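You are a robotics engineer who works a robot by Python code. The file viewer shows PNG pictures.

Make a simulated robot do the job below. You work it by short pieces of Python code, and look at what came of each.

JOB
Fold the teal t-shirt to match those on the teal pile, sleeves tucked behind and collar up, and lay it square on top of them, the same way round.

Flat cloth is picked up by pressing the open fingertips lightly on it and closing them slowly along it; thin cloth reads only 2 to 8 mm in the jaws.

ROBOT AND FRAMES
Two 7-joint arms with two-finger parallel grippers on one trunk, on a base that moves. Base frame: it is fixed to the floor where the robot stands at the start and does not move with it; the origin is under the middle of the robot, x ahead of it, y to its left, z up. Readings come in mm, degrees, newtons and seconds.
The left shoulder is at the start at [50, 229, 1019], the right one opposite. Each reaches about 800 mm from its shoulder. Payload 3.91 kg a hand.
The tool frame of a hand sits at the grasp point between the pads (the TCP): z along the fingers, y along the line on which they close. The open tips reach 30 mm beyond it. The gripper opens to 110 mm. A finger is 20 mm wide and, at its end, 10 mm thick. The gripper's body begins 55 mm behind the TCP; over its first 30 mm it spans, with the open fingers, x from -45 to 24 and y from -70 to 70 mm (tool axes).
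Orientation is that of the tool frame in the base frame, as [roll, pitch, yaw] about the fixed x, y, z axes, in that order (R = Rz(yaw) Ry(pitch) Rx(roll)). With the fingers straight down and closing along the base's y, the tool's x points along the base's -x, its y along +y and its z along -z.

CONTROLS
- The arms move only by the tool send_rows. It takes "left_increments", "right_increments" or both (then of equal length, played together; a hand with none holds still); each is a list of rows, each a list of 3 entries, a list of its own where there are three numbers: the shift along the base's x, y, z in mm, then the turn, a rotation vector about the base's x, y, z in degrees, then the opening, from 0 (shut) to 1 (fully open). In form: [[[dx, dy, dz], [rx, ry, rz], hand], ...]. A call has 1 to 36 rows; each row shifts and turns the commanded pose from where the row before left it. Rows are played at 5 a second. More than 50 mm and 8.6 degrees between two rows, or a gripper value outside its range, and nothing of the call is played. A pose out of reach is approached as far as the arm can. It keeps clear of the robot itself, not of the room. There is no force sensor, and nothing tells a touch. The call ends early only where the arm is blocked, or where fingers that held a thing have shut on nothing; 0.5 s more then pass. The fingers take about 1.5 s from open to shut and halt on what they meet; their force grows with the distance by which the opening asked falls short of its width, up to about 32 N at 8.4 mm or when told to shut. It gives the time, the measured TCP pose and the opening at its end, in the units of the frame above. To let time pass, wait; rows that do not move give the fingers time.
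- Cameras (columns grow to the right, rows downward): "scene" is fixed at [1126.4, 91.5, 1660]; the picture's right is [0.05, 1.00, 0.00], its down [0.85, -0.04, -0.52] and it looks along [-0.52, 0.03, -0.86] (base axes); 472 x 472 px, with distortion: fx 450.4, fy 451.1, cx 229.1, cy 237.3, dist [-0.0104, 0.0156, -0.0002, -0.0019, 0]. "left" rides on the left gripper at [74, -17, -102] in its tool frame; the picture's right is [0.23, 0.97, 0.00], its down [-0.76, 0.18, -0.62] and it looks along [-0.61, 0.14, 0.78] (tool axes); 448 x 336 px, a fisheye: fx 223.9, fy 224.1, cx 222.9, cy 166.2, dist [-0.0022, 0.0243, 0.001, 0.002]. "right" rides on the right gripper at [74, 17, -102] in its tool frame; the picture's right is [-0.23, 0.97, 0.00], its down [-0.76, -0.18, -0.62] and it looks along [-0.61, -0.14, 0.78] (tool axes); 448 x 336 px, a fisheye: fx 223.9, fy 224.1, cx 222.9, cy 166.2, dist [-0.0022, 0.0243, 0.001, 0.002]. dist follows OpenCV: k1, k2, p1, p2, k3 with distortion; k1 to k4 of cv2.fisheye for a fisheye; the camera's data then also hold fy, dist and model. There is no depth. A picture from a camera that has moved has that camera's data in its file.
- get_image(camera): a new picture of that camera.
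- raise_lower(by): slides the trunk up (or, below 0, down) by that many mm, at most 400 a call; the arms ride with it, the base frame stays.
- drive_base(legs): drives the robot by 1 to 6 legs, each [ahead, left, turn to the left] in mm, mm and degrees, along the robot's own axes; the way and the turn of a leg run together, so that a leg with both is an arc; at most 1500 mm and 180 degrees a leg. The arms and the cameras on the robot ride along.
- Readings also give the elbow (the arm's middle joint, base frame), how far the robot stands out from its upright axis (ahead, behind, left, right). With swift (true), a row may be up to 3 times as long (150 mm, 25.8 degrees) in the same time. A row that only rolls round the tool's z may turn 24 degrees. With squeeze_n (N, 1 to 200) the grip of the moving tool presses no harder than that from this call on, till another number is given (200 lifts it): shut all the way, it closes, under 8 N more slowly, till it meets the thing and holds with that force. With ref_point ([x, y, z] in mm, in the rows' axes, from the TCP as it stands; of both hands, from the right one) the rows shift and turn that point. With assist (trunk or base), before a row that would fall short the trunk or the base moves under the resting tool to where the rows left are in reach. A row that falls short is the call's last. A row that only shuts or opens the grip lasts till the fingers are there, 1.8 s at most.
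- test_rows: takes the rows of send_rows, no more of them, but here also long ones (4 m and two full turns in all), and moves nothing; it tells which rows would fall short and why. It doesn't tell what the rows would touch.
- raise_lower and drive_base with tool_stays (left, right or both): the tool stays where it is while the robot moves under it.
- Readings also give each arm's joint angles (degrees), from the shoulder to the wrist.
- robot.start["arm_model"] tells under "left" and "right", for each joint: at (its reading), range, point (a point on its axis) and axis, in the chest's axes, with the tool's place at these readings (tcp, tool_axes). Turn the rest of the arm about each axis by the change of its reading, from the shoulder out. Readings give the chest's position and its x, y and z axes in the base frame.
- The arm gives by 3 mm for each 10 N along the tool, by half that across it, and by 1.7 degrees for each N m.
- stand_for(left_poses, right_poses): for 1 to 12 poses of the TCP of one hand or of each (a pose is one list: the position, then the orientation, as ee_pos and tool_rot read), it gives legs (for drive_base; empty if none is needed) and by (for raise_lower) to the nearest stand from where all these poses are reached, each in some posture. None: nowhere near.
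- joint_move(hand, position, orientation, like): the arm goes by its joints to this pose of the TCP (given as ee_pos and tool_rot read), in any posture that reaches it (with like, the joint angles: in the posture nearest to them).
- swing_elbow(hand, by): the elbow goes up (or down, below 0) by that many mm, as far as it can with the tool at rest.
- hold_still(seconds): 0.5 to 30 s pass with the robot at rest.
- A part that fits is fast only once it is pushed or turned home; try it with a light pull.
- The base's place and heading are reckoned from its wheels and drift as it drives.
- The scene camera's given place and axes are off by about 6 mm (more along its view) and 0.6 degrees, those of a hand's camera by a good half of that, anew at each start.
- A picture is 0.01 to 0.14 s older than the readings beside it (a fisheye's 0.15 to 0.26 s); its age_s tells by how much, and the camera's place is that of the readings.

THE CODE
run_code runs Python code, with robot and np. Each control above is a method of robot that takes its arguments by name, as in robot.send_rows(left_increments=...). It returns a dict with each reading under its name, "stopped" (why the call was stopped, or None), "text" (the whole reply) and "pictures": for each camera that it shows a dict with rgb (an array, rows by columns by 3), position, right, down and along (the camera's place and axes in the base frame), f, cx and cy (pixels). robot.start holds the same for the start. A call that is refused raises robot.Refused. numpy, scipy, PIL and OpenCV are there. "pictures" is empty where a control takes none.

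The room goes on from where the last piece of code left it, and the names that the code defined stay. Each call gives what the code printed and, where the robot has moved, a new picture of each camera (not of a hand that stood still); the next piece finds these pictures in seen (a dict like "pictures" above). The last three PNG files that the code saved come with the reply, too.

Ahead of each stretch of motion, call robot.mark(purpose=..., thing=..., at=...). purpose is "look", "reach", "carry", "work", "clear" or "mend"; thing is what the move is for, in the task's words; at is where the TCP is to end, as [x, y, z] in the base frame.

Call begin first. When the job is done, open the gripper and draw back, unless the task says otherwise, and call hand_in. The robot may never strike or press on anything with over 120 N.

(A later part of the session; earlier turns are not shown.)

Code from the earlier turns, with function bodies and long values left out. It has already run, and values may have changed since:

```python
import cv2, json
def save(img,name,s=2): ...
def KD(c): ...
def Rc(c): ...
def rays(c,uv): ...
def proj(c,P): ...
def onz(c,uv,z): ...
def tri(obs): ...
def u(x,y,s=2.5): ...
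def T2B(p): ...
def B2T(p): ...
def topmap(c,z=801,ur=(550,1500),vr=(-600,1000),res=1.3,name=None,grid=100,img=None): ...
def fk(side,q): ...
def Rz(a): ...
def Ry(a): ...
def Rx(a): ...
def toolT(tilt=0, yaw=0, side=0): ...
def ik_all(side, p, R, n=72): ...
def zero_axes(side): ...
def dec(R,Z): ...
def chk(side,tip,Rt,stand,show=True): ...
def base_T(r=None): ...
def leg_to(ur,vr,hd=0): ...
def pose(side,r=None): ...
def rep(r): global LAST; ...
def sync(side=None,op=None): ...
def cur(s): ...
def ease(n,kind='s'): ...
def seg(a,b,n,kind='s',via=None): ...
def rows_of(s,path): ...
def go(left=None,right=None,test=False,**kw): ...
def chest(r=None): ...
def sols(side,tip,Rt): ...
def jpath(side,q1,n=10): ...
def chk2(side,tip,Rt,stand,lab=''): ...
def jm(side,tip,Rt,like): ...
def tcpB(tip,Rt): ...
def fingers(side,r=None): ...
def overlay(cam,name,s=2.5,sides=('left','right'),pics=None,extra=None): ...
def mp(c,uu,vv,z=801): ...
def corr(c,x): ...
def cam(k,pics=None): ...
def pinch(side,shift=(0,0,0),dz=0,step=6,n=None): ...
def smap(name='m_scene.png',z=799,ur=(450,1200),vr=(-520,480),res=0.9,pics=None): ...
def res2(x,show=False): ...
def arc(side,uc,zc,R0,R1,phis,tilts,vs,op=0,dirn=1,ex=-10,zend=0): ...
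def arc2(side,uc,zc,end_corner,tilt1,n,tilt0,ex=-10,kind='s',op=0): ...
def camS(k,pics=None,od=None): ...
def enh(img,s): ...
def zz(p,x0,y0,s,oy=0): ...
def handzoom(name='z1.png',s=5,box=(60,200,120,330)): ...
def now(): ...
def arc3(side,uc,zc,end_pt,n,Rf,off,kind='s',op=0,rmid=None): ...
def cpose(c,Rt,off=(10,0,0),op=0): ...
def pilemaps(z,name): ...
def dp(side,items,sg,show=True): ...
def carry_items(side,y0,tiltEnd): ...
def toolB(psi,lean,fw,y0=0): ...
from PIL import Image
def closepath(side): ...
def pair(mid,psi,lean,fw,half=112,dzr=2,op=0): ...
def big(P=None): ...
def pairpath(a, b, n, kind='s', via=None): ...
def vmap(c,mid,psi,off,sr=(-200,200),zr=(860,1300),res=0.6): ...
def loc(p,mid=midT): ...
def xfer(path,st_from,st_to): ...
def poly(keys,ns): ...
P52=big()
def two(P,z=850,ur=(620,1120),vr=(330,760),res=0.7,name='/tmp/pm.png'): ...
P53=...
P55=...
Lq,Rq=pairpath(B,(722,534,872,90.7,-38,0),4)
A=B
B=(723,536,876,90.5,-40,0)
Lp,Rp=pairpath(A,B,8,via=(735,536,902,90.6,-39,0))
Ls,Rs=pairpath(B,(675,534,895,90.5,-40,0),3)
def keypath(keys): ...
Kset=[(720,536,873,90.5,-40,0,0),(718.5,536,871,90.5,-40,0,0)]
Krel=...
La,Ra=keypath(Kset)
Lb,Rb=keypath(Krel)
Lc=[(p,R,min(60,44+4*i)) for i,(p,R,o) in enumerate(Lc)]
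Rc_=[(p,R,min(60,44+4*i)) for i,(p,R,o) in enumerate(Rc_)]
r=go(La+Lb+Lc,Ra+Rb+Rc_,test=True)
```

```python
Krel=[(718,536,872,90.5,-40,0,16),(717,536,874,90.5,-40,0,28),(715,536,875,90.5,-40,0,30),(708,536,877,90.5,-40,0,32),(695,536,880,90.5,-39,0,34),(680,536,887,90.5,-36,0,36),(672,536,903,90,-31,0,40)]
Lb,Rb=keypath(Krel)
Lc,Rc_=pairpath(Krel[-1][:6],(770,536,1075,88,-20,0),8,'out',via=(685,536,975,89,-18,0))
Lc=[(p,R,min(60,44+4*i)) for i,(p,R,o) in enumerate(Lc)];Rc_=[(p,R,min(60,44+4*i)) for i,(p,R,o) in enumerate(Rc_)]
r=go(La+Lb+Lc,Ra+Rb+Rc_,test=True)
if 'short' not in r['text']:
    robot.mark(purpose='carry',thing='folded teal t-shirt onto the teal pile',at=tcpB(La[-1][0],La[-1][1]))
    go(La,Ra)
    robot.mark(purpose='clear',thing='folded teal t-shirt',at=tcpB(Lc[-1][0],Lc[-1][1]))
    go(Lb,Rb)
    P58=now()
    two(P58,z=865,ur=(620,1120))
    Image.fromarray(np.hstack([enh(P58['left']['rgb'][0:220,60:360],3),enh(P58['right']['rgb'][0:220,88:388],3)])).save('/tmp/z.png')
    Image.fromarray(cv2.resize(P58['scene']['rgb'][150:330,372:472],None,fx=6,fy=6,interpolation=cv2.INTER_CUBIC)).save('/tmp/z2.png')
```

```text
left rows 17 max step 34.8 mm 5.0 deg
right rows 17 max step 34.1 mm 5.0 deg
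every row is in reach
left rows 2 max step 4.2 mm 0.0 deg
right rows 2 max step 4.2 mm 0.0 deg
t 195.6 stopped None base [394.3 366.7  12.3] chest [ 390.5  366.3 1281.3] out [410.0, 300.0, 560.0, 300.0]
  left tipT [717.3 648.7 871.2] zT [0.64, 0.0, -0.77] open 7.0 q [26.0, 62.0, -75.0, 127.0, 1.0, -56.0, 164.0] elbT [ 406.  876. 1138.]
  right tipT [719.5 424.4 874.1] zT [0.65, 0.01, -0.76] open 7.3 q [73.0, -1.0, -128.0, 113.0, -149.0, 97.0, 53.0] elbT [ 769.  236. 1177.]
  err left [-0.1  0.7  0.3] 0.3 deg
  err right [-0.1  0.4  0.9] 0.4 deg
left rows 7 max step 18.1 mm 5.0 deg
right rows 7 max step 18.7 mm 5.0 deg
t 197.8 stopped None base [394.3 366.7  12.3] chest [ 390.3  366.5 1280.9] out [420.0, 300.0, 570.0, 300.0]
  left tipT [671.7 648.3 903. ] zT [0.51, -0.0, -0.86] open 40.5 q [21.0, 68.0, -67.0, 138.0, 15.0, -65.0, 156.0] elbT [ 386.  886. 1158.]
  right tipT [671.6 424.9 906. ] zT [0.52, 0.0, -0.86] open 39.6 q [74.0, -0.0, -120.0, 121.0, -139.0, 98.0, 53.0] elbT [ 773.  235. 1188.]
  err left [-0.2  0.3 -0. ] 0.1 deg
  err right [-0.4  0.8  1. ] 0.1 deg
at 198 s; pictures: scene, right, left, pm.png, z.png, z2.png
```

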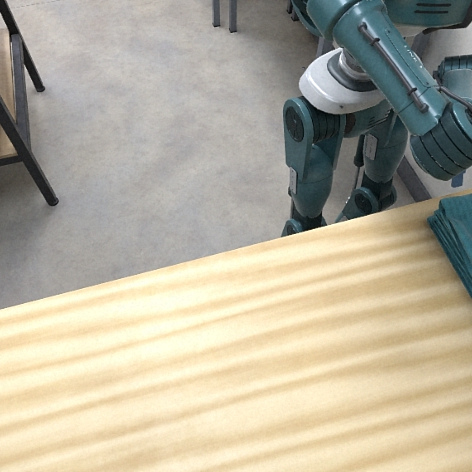

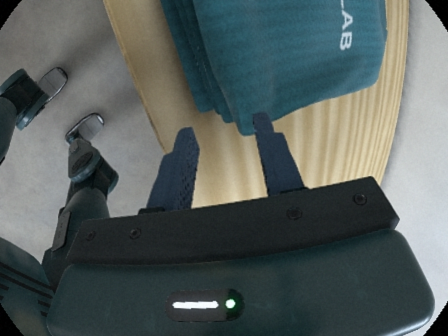

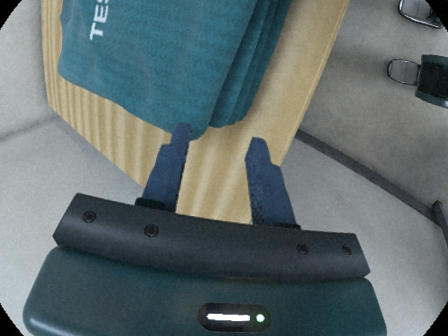

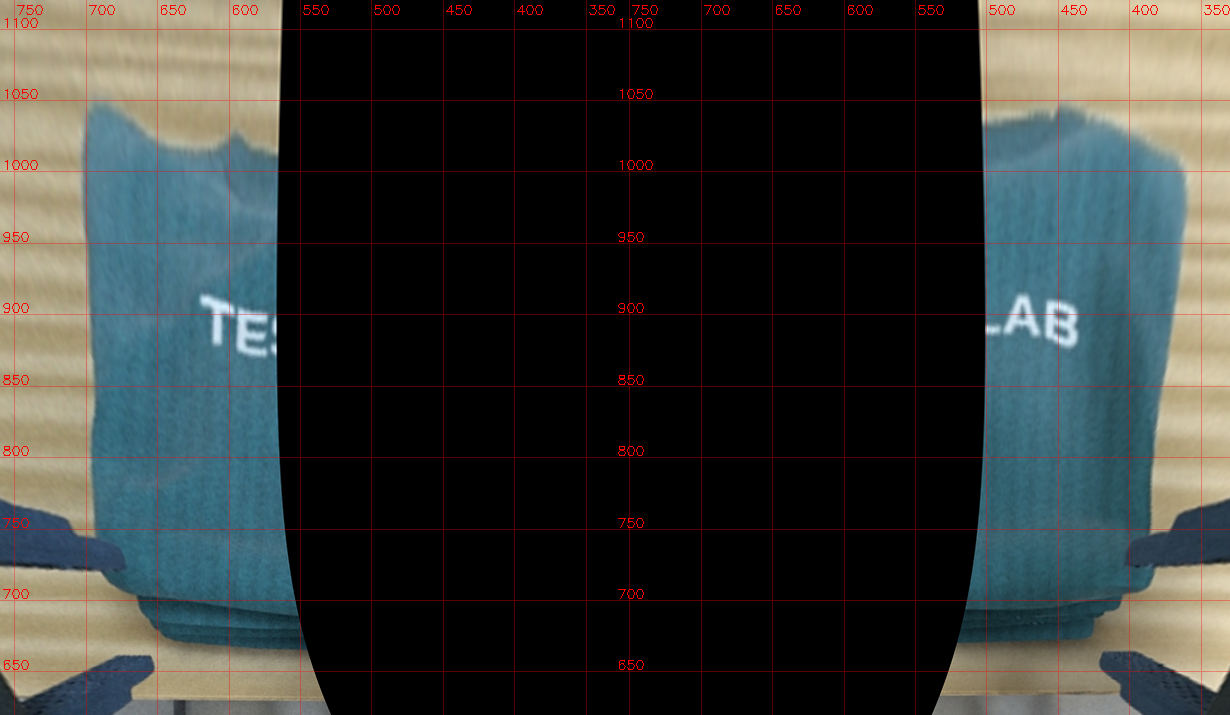

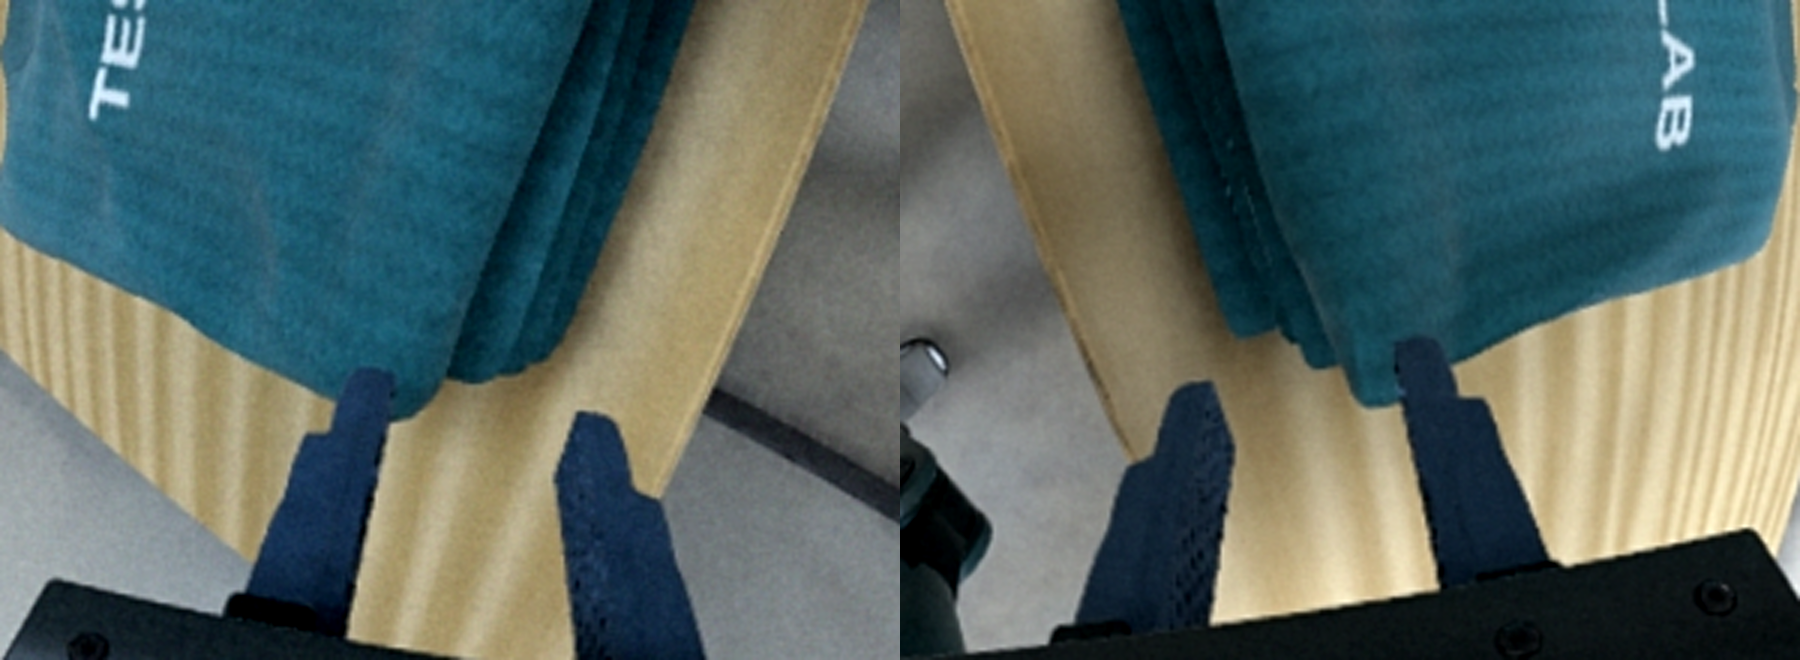

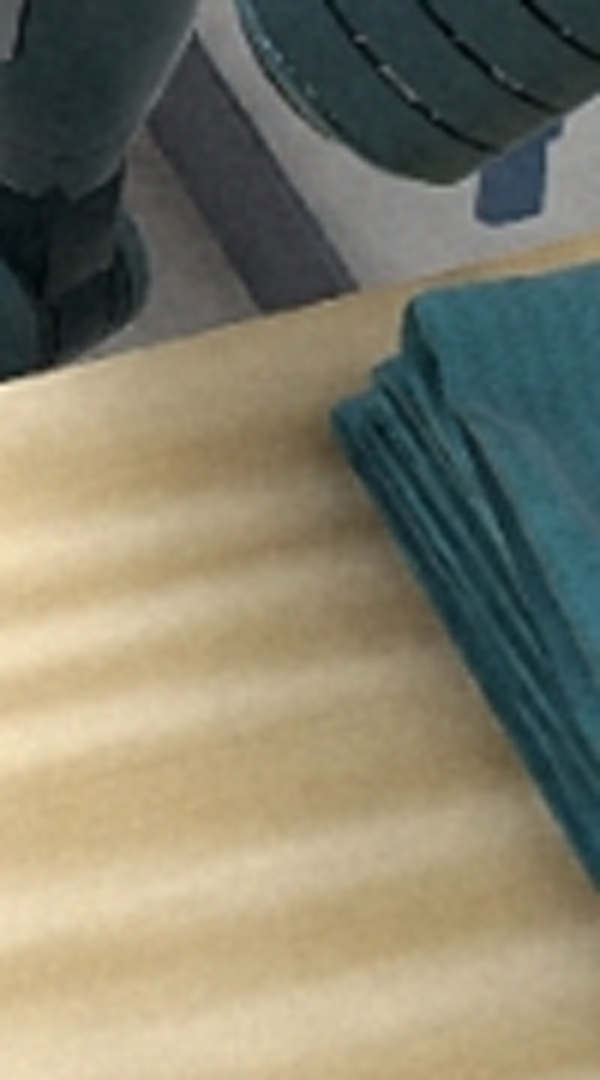

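```python
r=go(Lc,Rc_,test=True)
if 'short' not in r['text']:
    go(Lc,Rc_)
    P59=now()
    two(P59,z=872,ur=(620,1120))
    Image.fromarray(np.hstack([enh(P59['left']['rgb'][0:220,100:400],3),enh(P59['right']['rgb'][0:220,48:348],3)])).save('/tmp/z.png')
    Image.fromarray(cv2.resize(P59['scene']['rgb'][150:330,372:472],None,fx=6,fy=6,interpolation=cv2.INTER_CUBIC)).save('/tmp/z2.png')
```

```text
left rows 8 max step 34.8 mm 4.5 deg
right rows 8 max step 34.1 mm 4.5 deg
every row is in reach
left rows 8 max step 34.8 mm 4.5 deg
right rows 8 max step 34.1 mm 4.5 deg
t 199.9 stopped None base [394.3 366.7  12.3] chest [ 390.5  366.4 1281.8] out [480.0, 300.0, 530.0, 360.0]
  left tipT [ 773.7  648.1 1075.1] zT [0.34, -0.01, -0.94] open 59.8 q [57.0, 52.0, -52.0, 126.0, 64.0, -97.0, 138.0] elbT [ 515.  866. 1180.]
  right tipT [ 765.2  424.7 1078. ] zT [0.34, -0.01, -0.94] open 60.1 q [93.0, 17.0, -92.0, 120.0, -106.0, 96.0, 26.0] elbT [ 798.  146. 1297.]
  err left [-0.2  0.2  0.1] 0.1 deg
  err right [-0.8  0.6  1. ] 0.4 deg
at 200 s; pictures: scene, right, left, pm.png, z.png, z2.png
```

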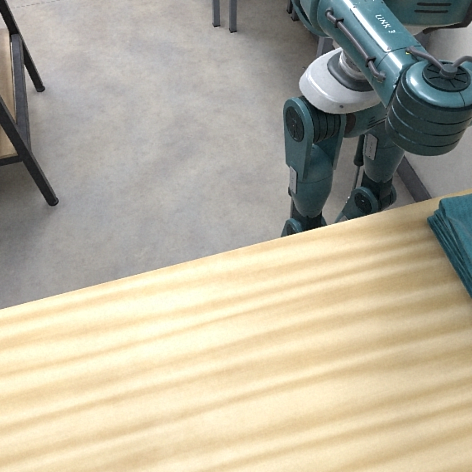

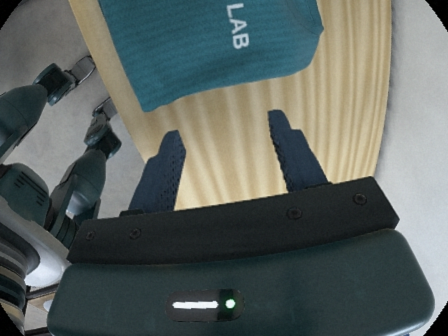

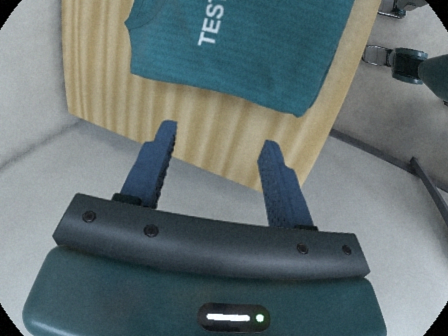

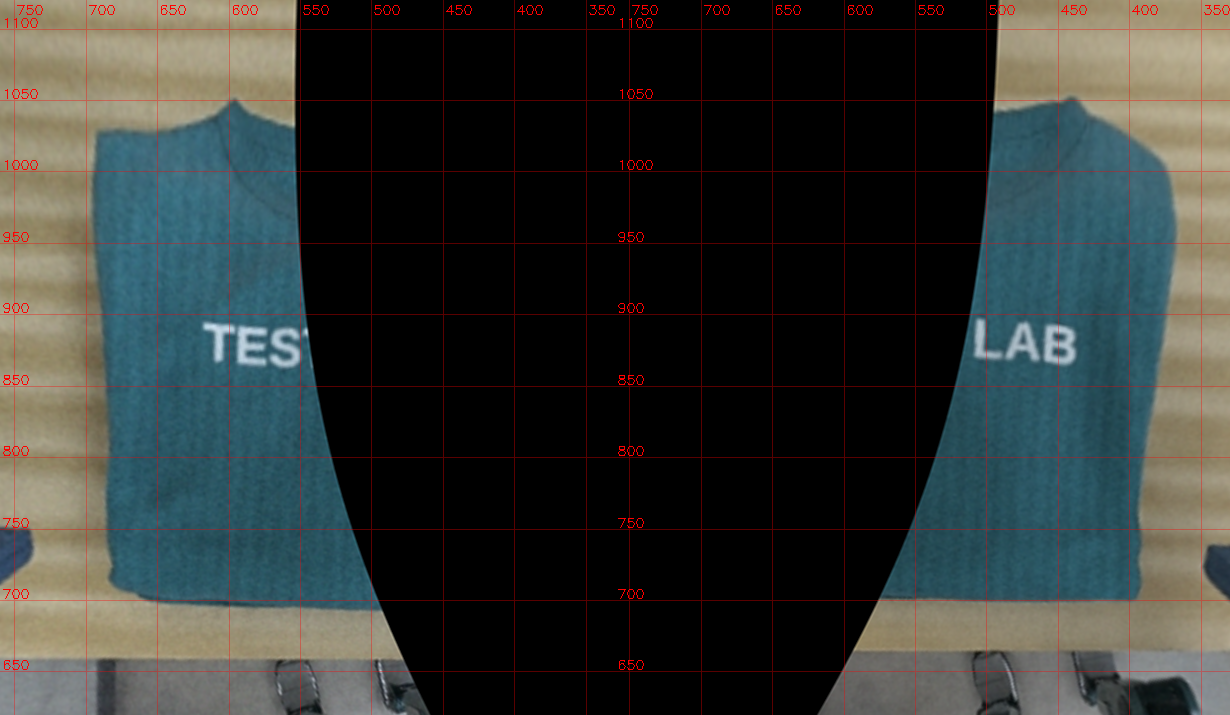

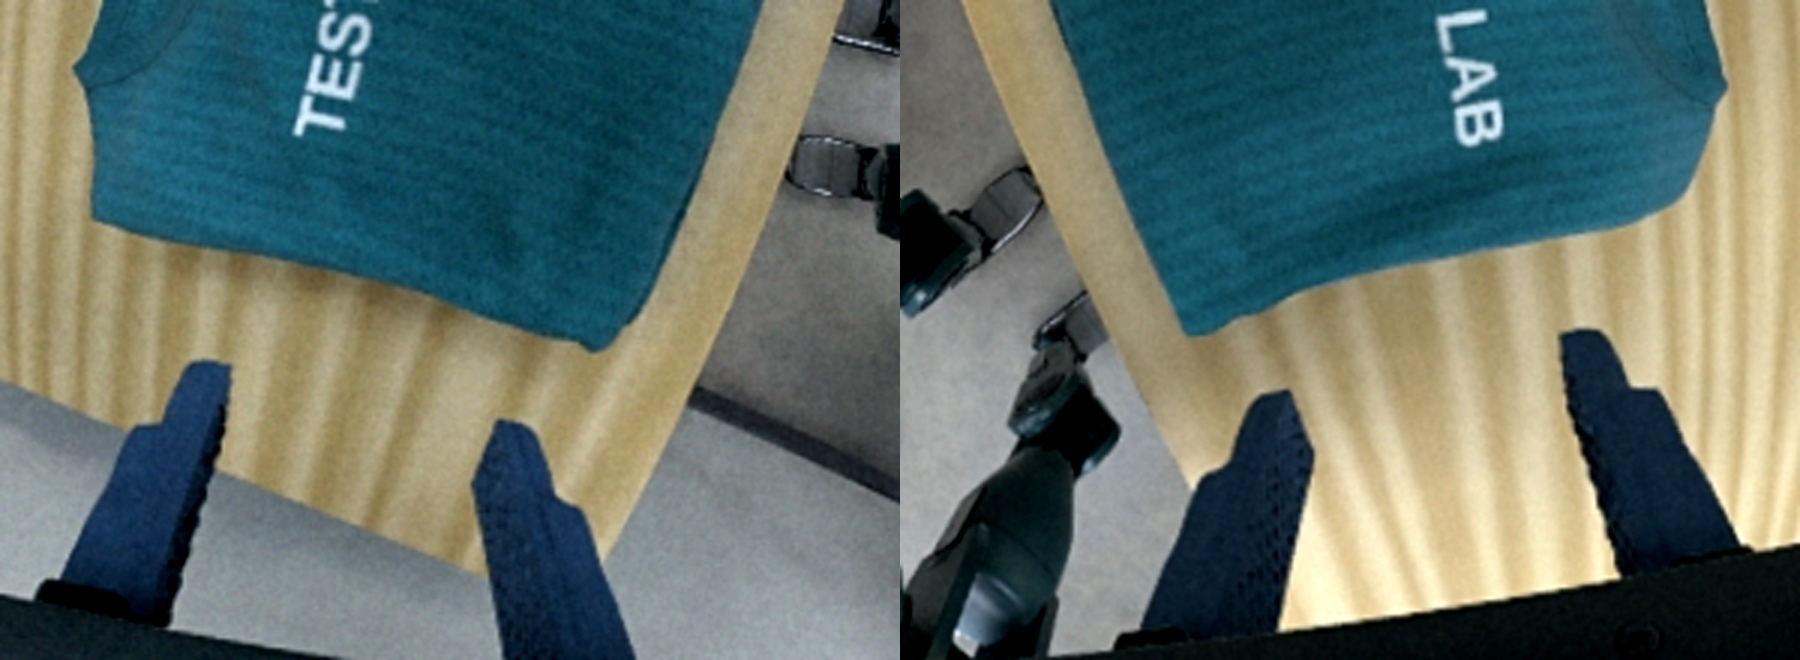

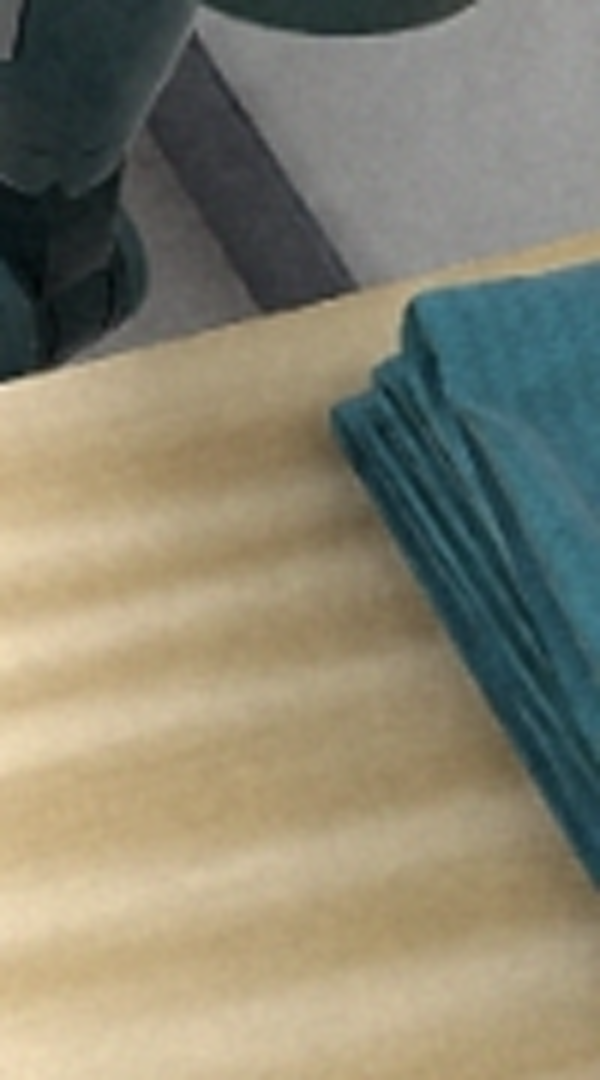

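```python
def px_from_map(P,k,u,v,z): return proj(cam(k,P),T2B([u,v,z]))[0]
feat={'L shoulder':('left',(1050,693),(1028,692)),'L neck':('left',(1029,595),(1050,597)),'T top-left':('left',(912,620),(893,618)),
      'R neck':('right',(1047,447),(1052,440)),'B':('right',(893,437),(878,438)),'R near corner':('right',(708,388),(702,395)),'L near corner':('left',(712,686),(711,682))}
for nm,(k,a,b) in feat.items():
    X,res=tri([(cam(k,P58),px_from_map(P58,k,*a,865)),(cam(k,P59),px_from_map(P59,k,*b,872))]);print(nm,B2T(X).round(),np.round(res,1))
# overlay: pile outline before (z=850) against the top now (z=878)
ims=[]
for k in ('left','right'):
    now_=topmap(cam(k,P59),z=878,ur=(640,1100),vr=(340,740),res=0.7,grid=0)
    o=now_.copy()
    for P in (P53,P55):
        m=topmap(cam(k,P),z=850,ur=(640,1100),vr=(340,740),res=0.7,grid=0).astype(int)
        mask=((m[...,2]-m[...,0])>20).astype(np.uint8)
        if P is P55: mask[:int((1100-940)/0.7)]=0
        else: mask[:int((1100-1062)/0.7)]=0
        cs_,_=cv2.findContours(mask,cv2.RETR_EXTERNAL,cv2.CHAIN_APPROX_NONE)
        cv2.drawContours(o,[c for c in cs_ if cv2.contourArea(c)>3000],-1,(255,0,0),1)
    ims.append(o)
Image.fromarray(np.hstack(ims)).save('/tmp/ov.png')
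# scene camera: lower shirts before and after
a=cv2.resize(P52['scene']['rgb'][180:310,410:472],None,fx=7,fy=7,interpolation=cv2.INTER_CUBIC)
b=cv2.resize(P59['scene']['rgb'][180:310,410:472],None,fx=7,fy=7,interpolation=cv2.INTER_CUBIC)
Image.fromarray(np.hstack([a,b])).save('/tmp/z2.png')
```

```text
L shoulder [1027.  689.  874.] [2.5 2.5]
L neck [1072.  598.  849.] [0.6 0.6]
T top-left [891. 617. 876.] [0.5 0.5]
R neck [1064.  441.  859.] [3.6 3.6]
B [877. 439. 874.] [1. 1.]
R near corner [702. 396. 876.] [0.5 0.5]
L near corner [710. 684. 868.] [0.3 0.3]
at 200 s; pictures: ov.png, z2.png
```

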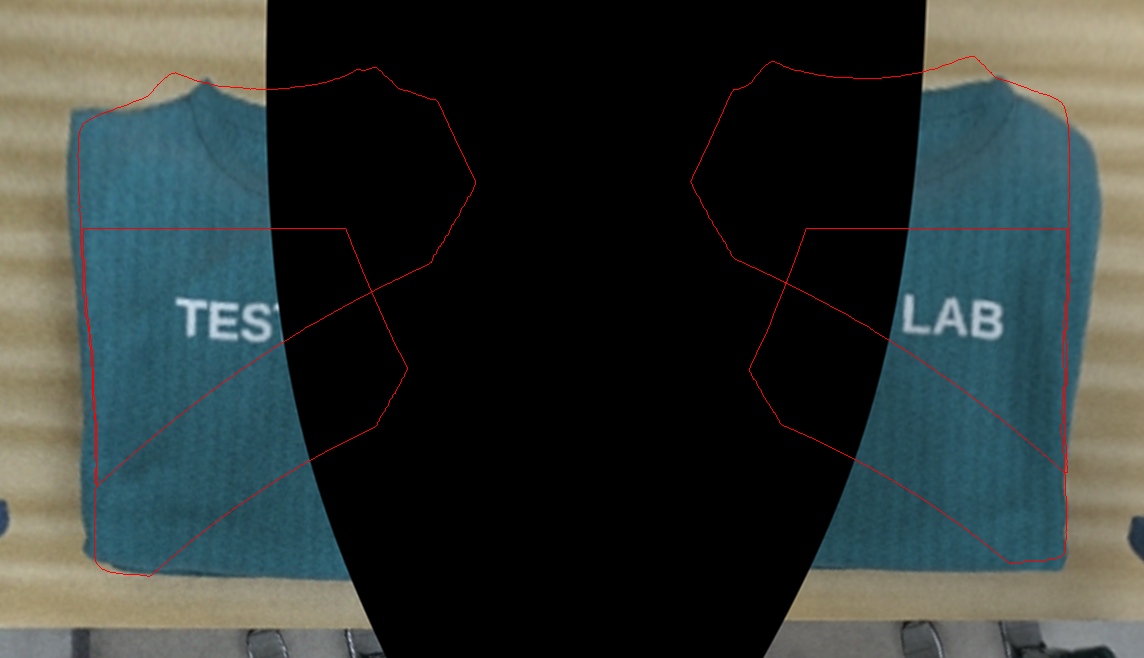

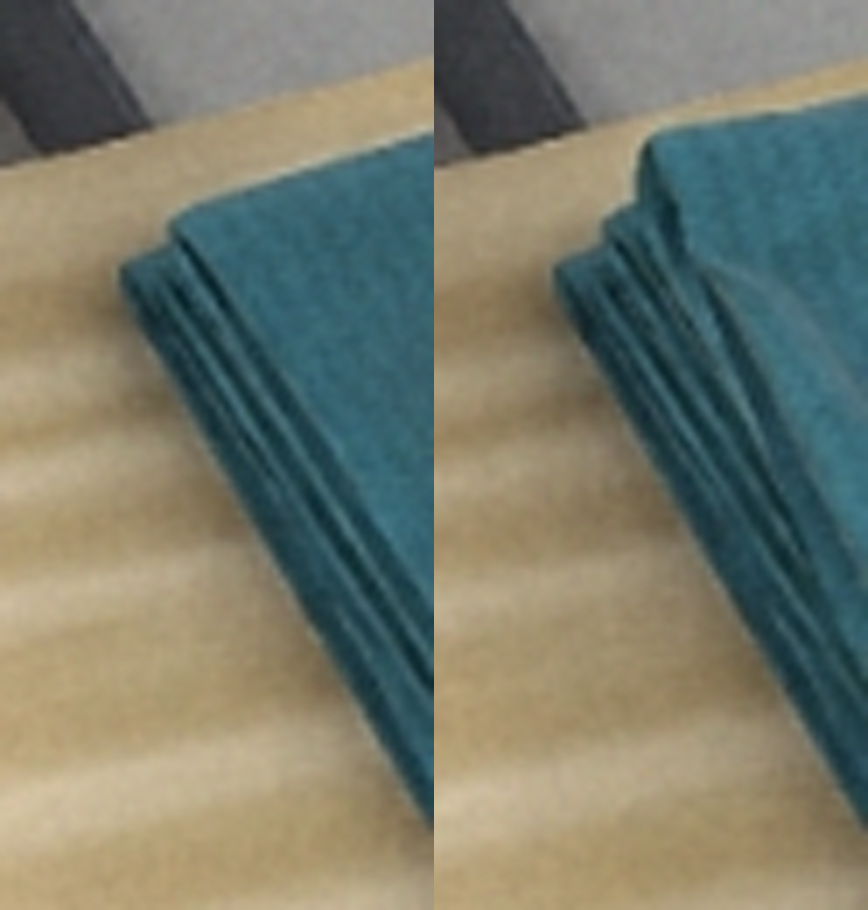

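Request:
hand_in()

```text
Handed in.
```

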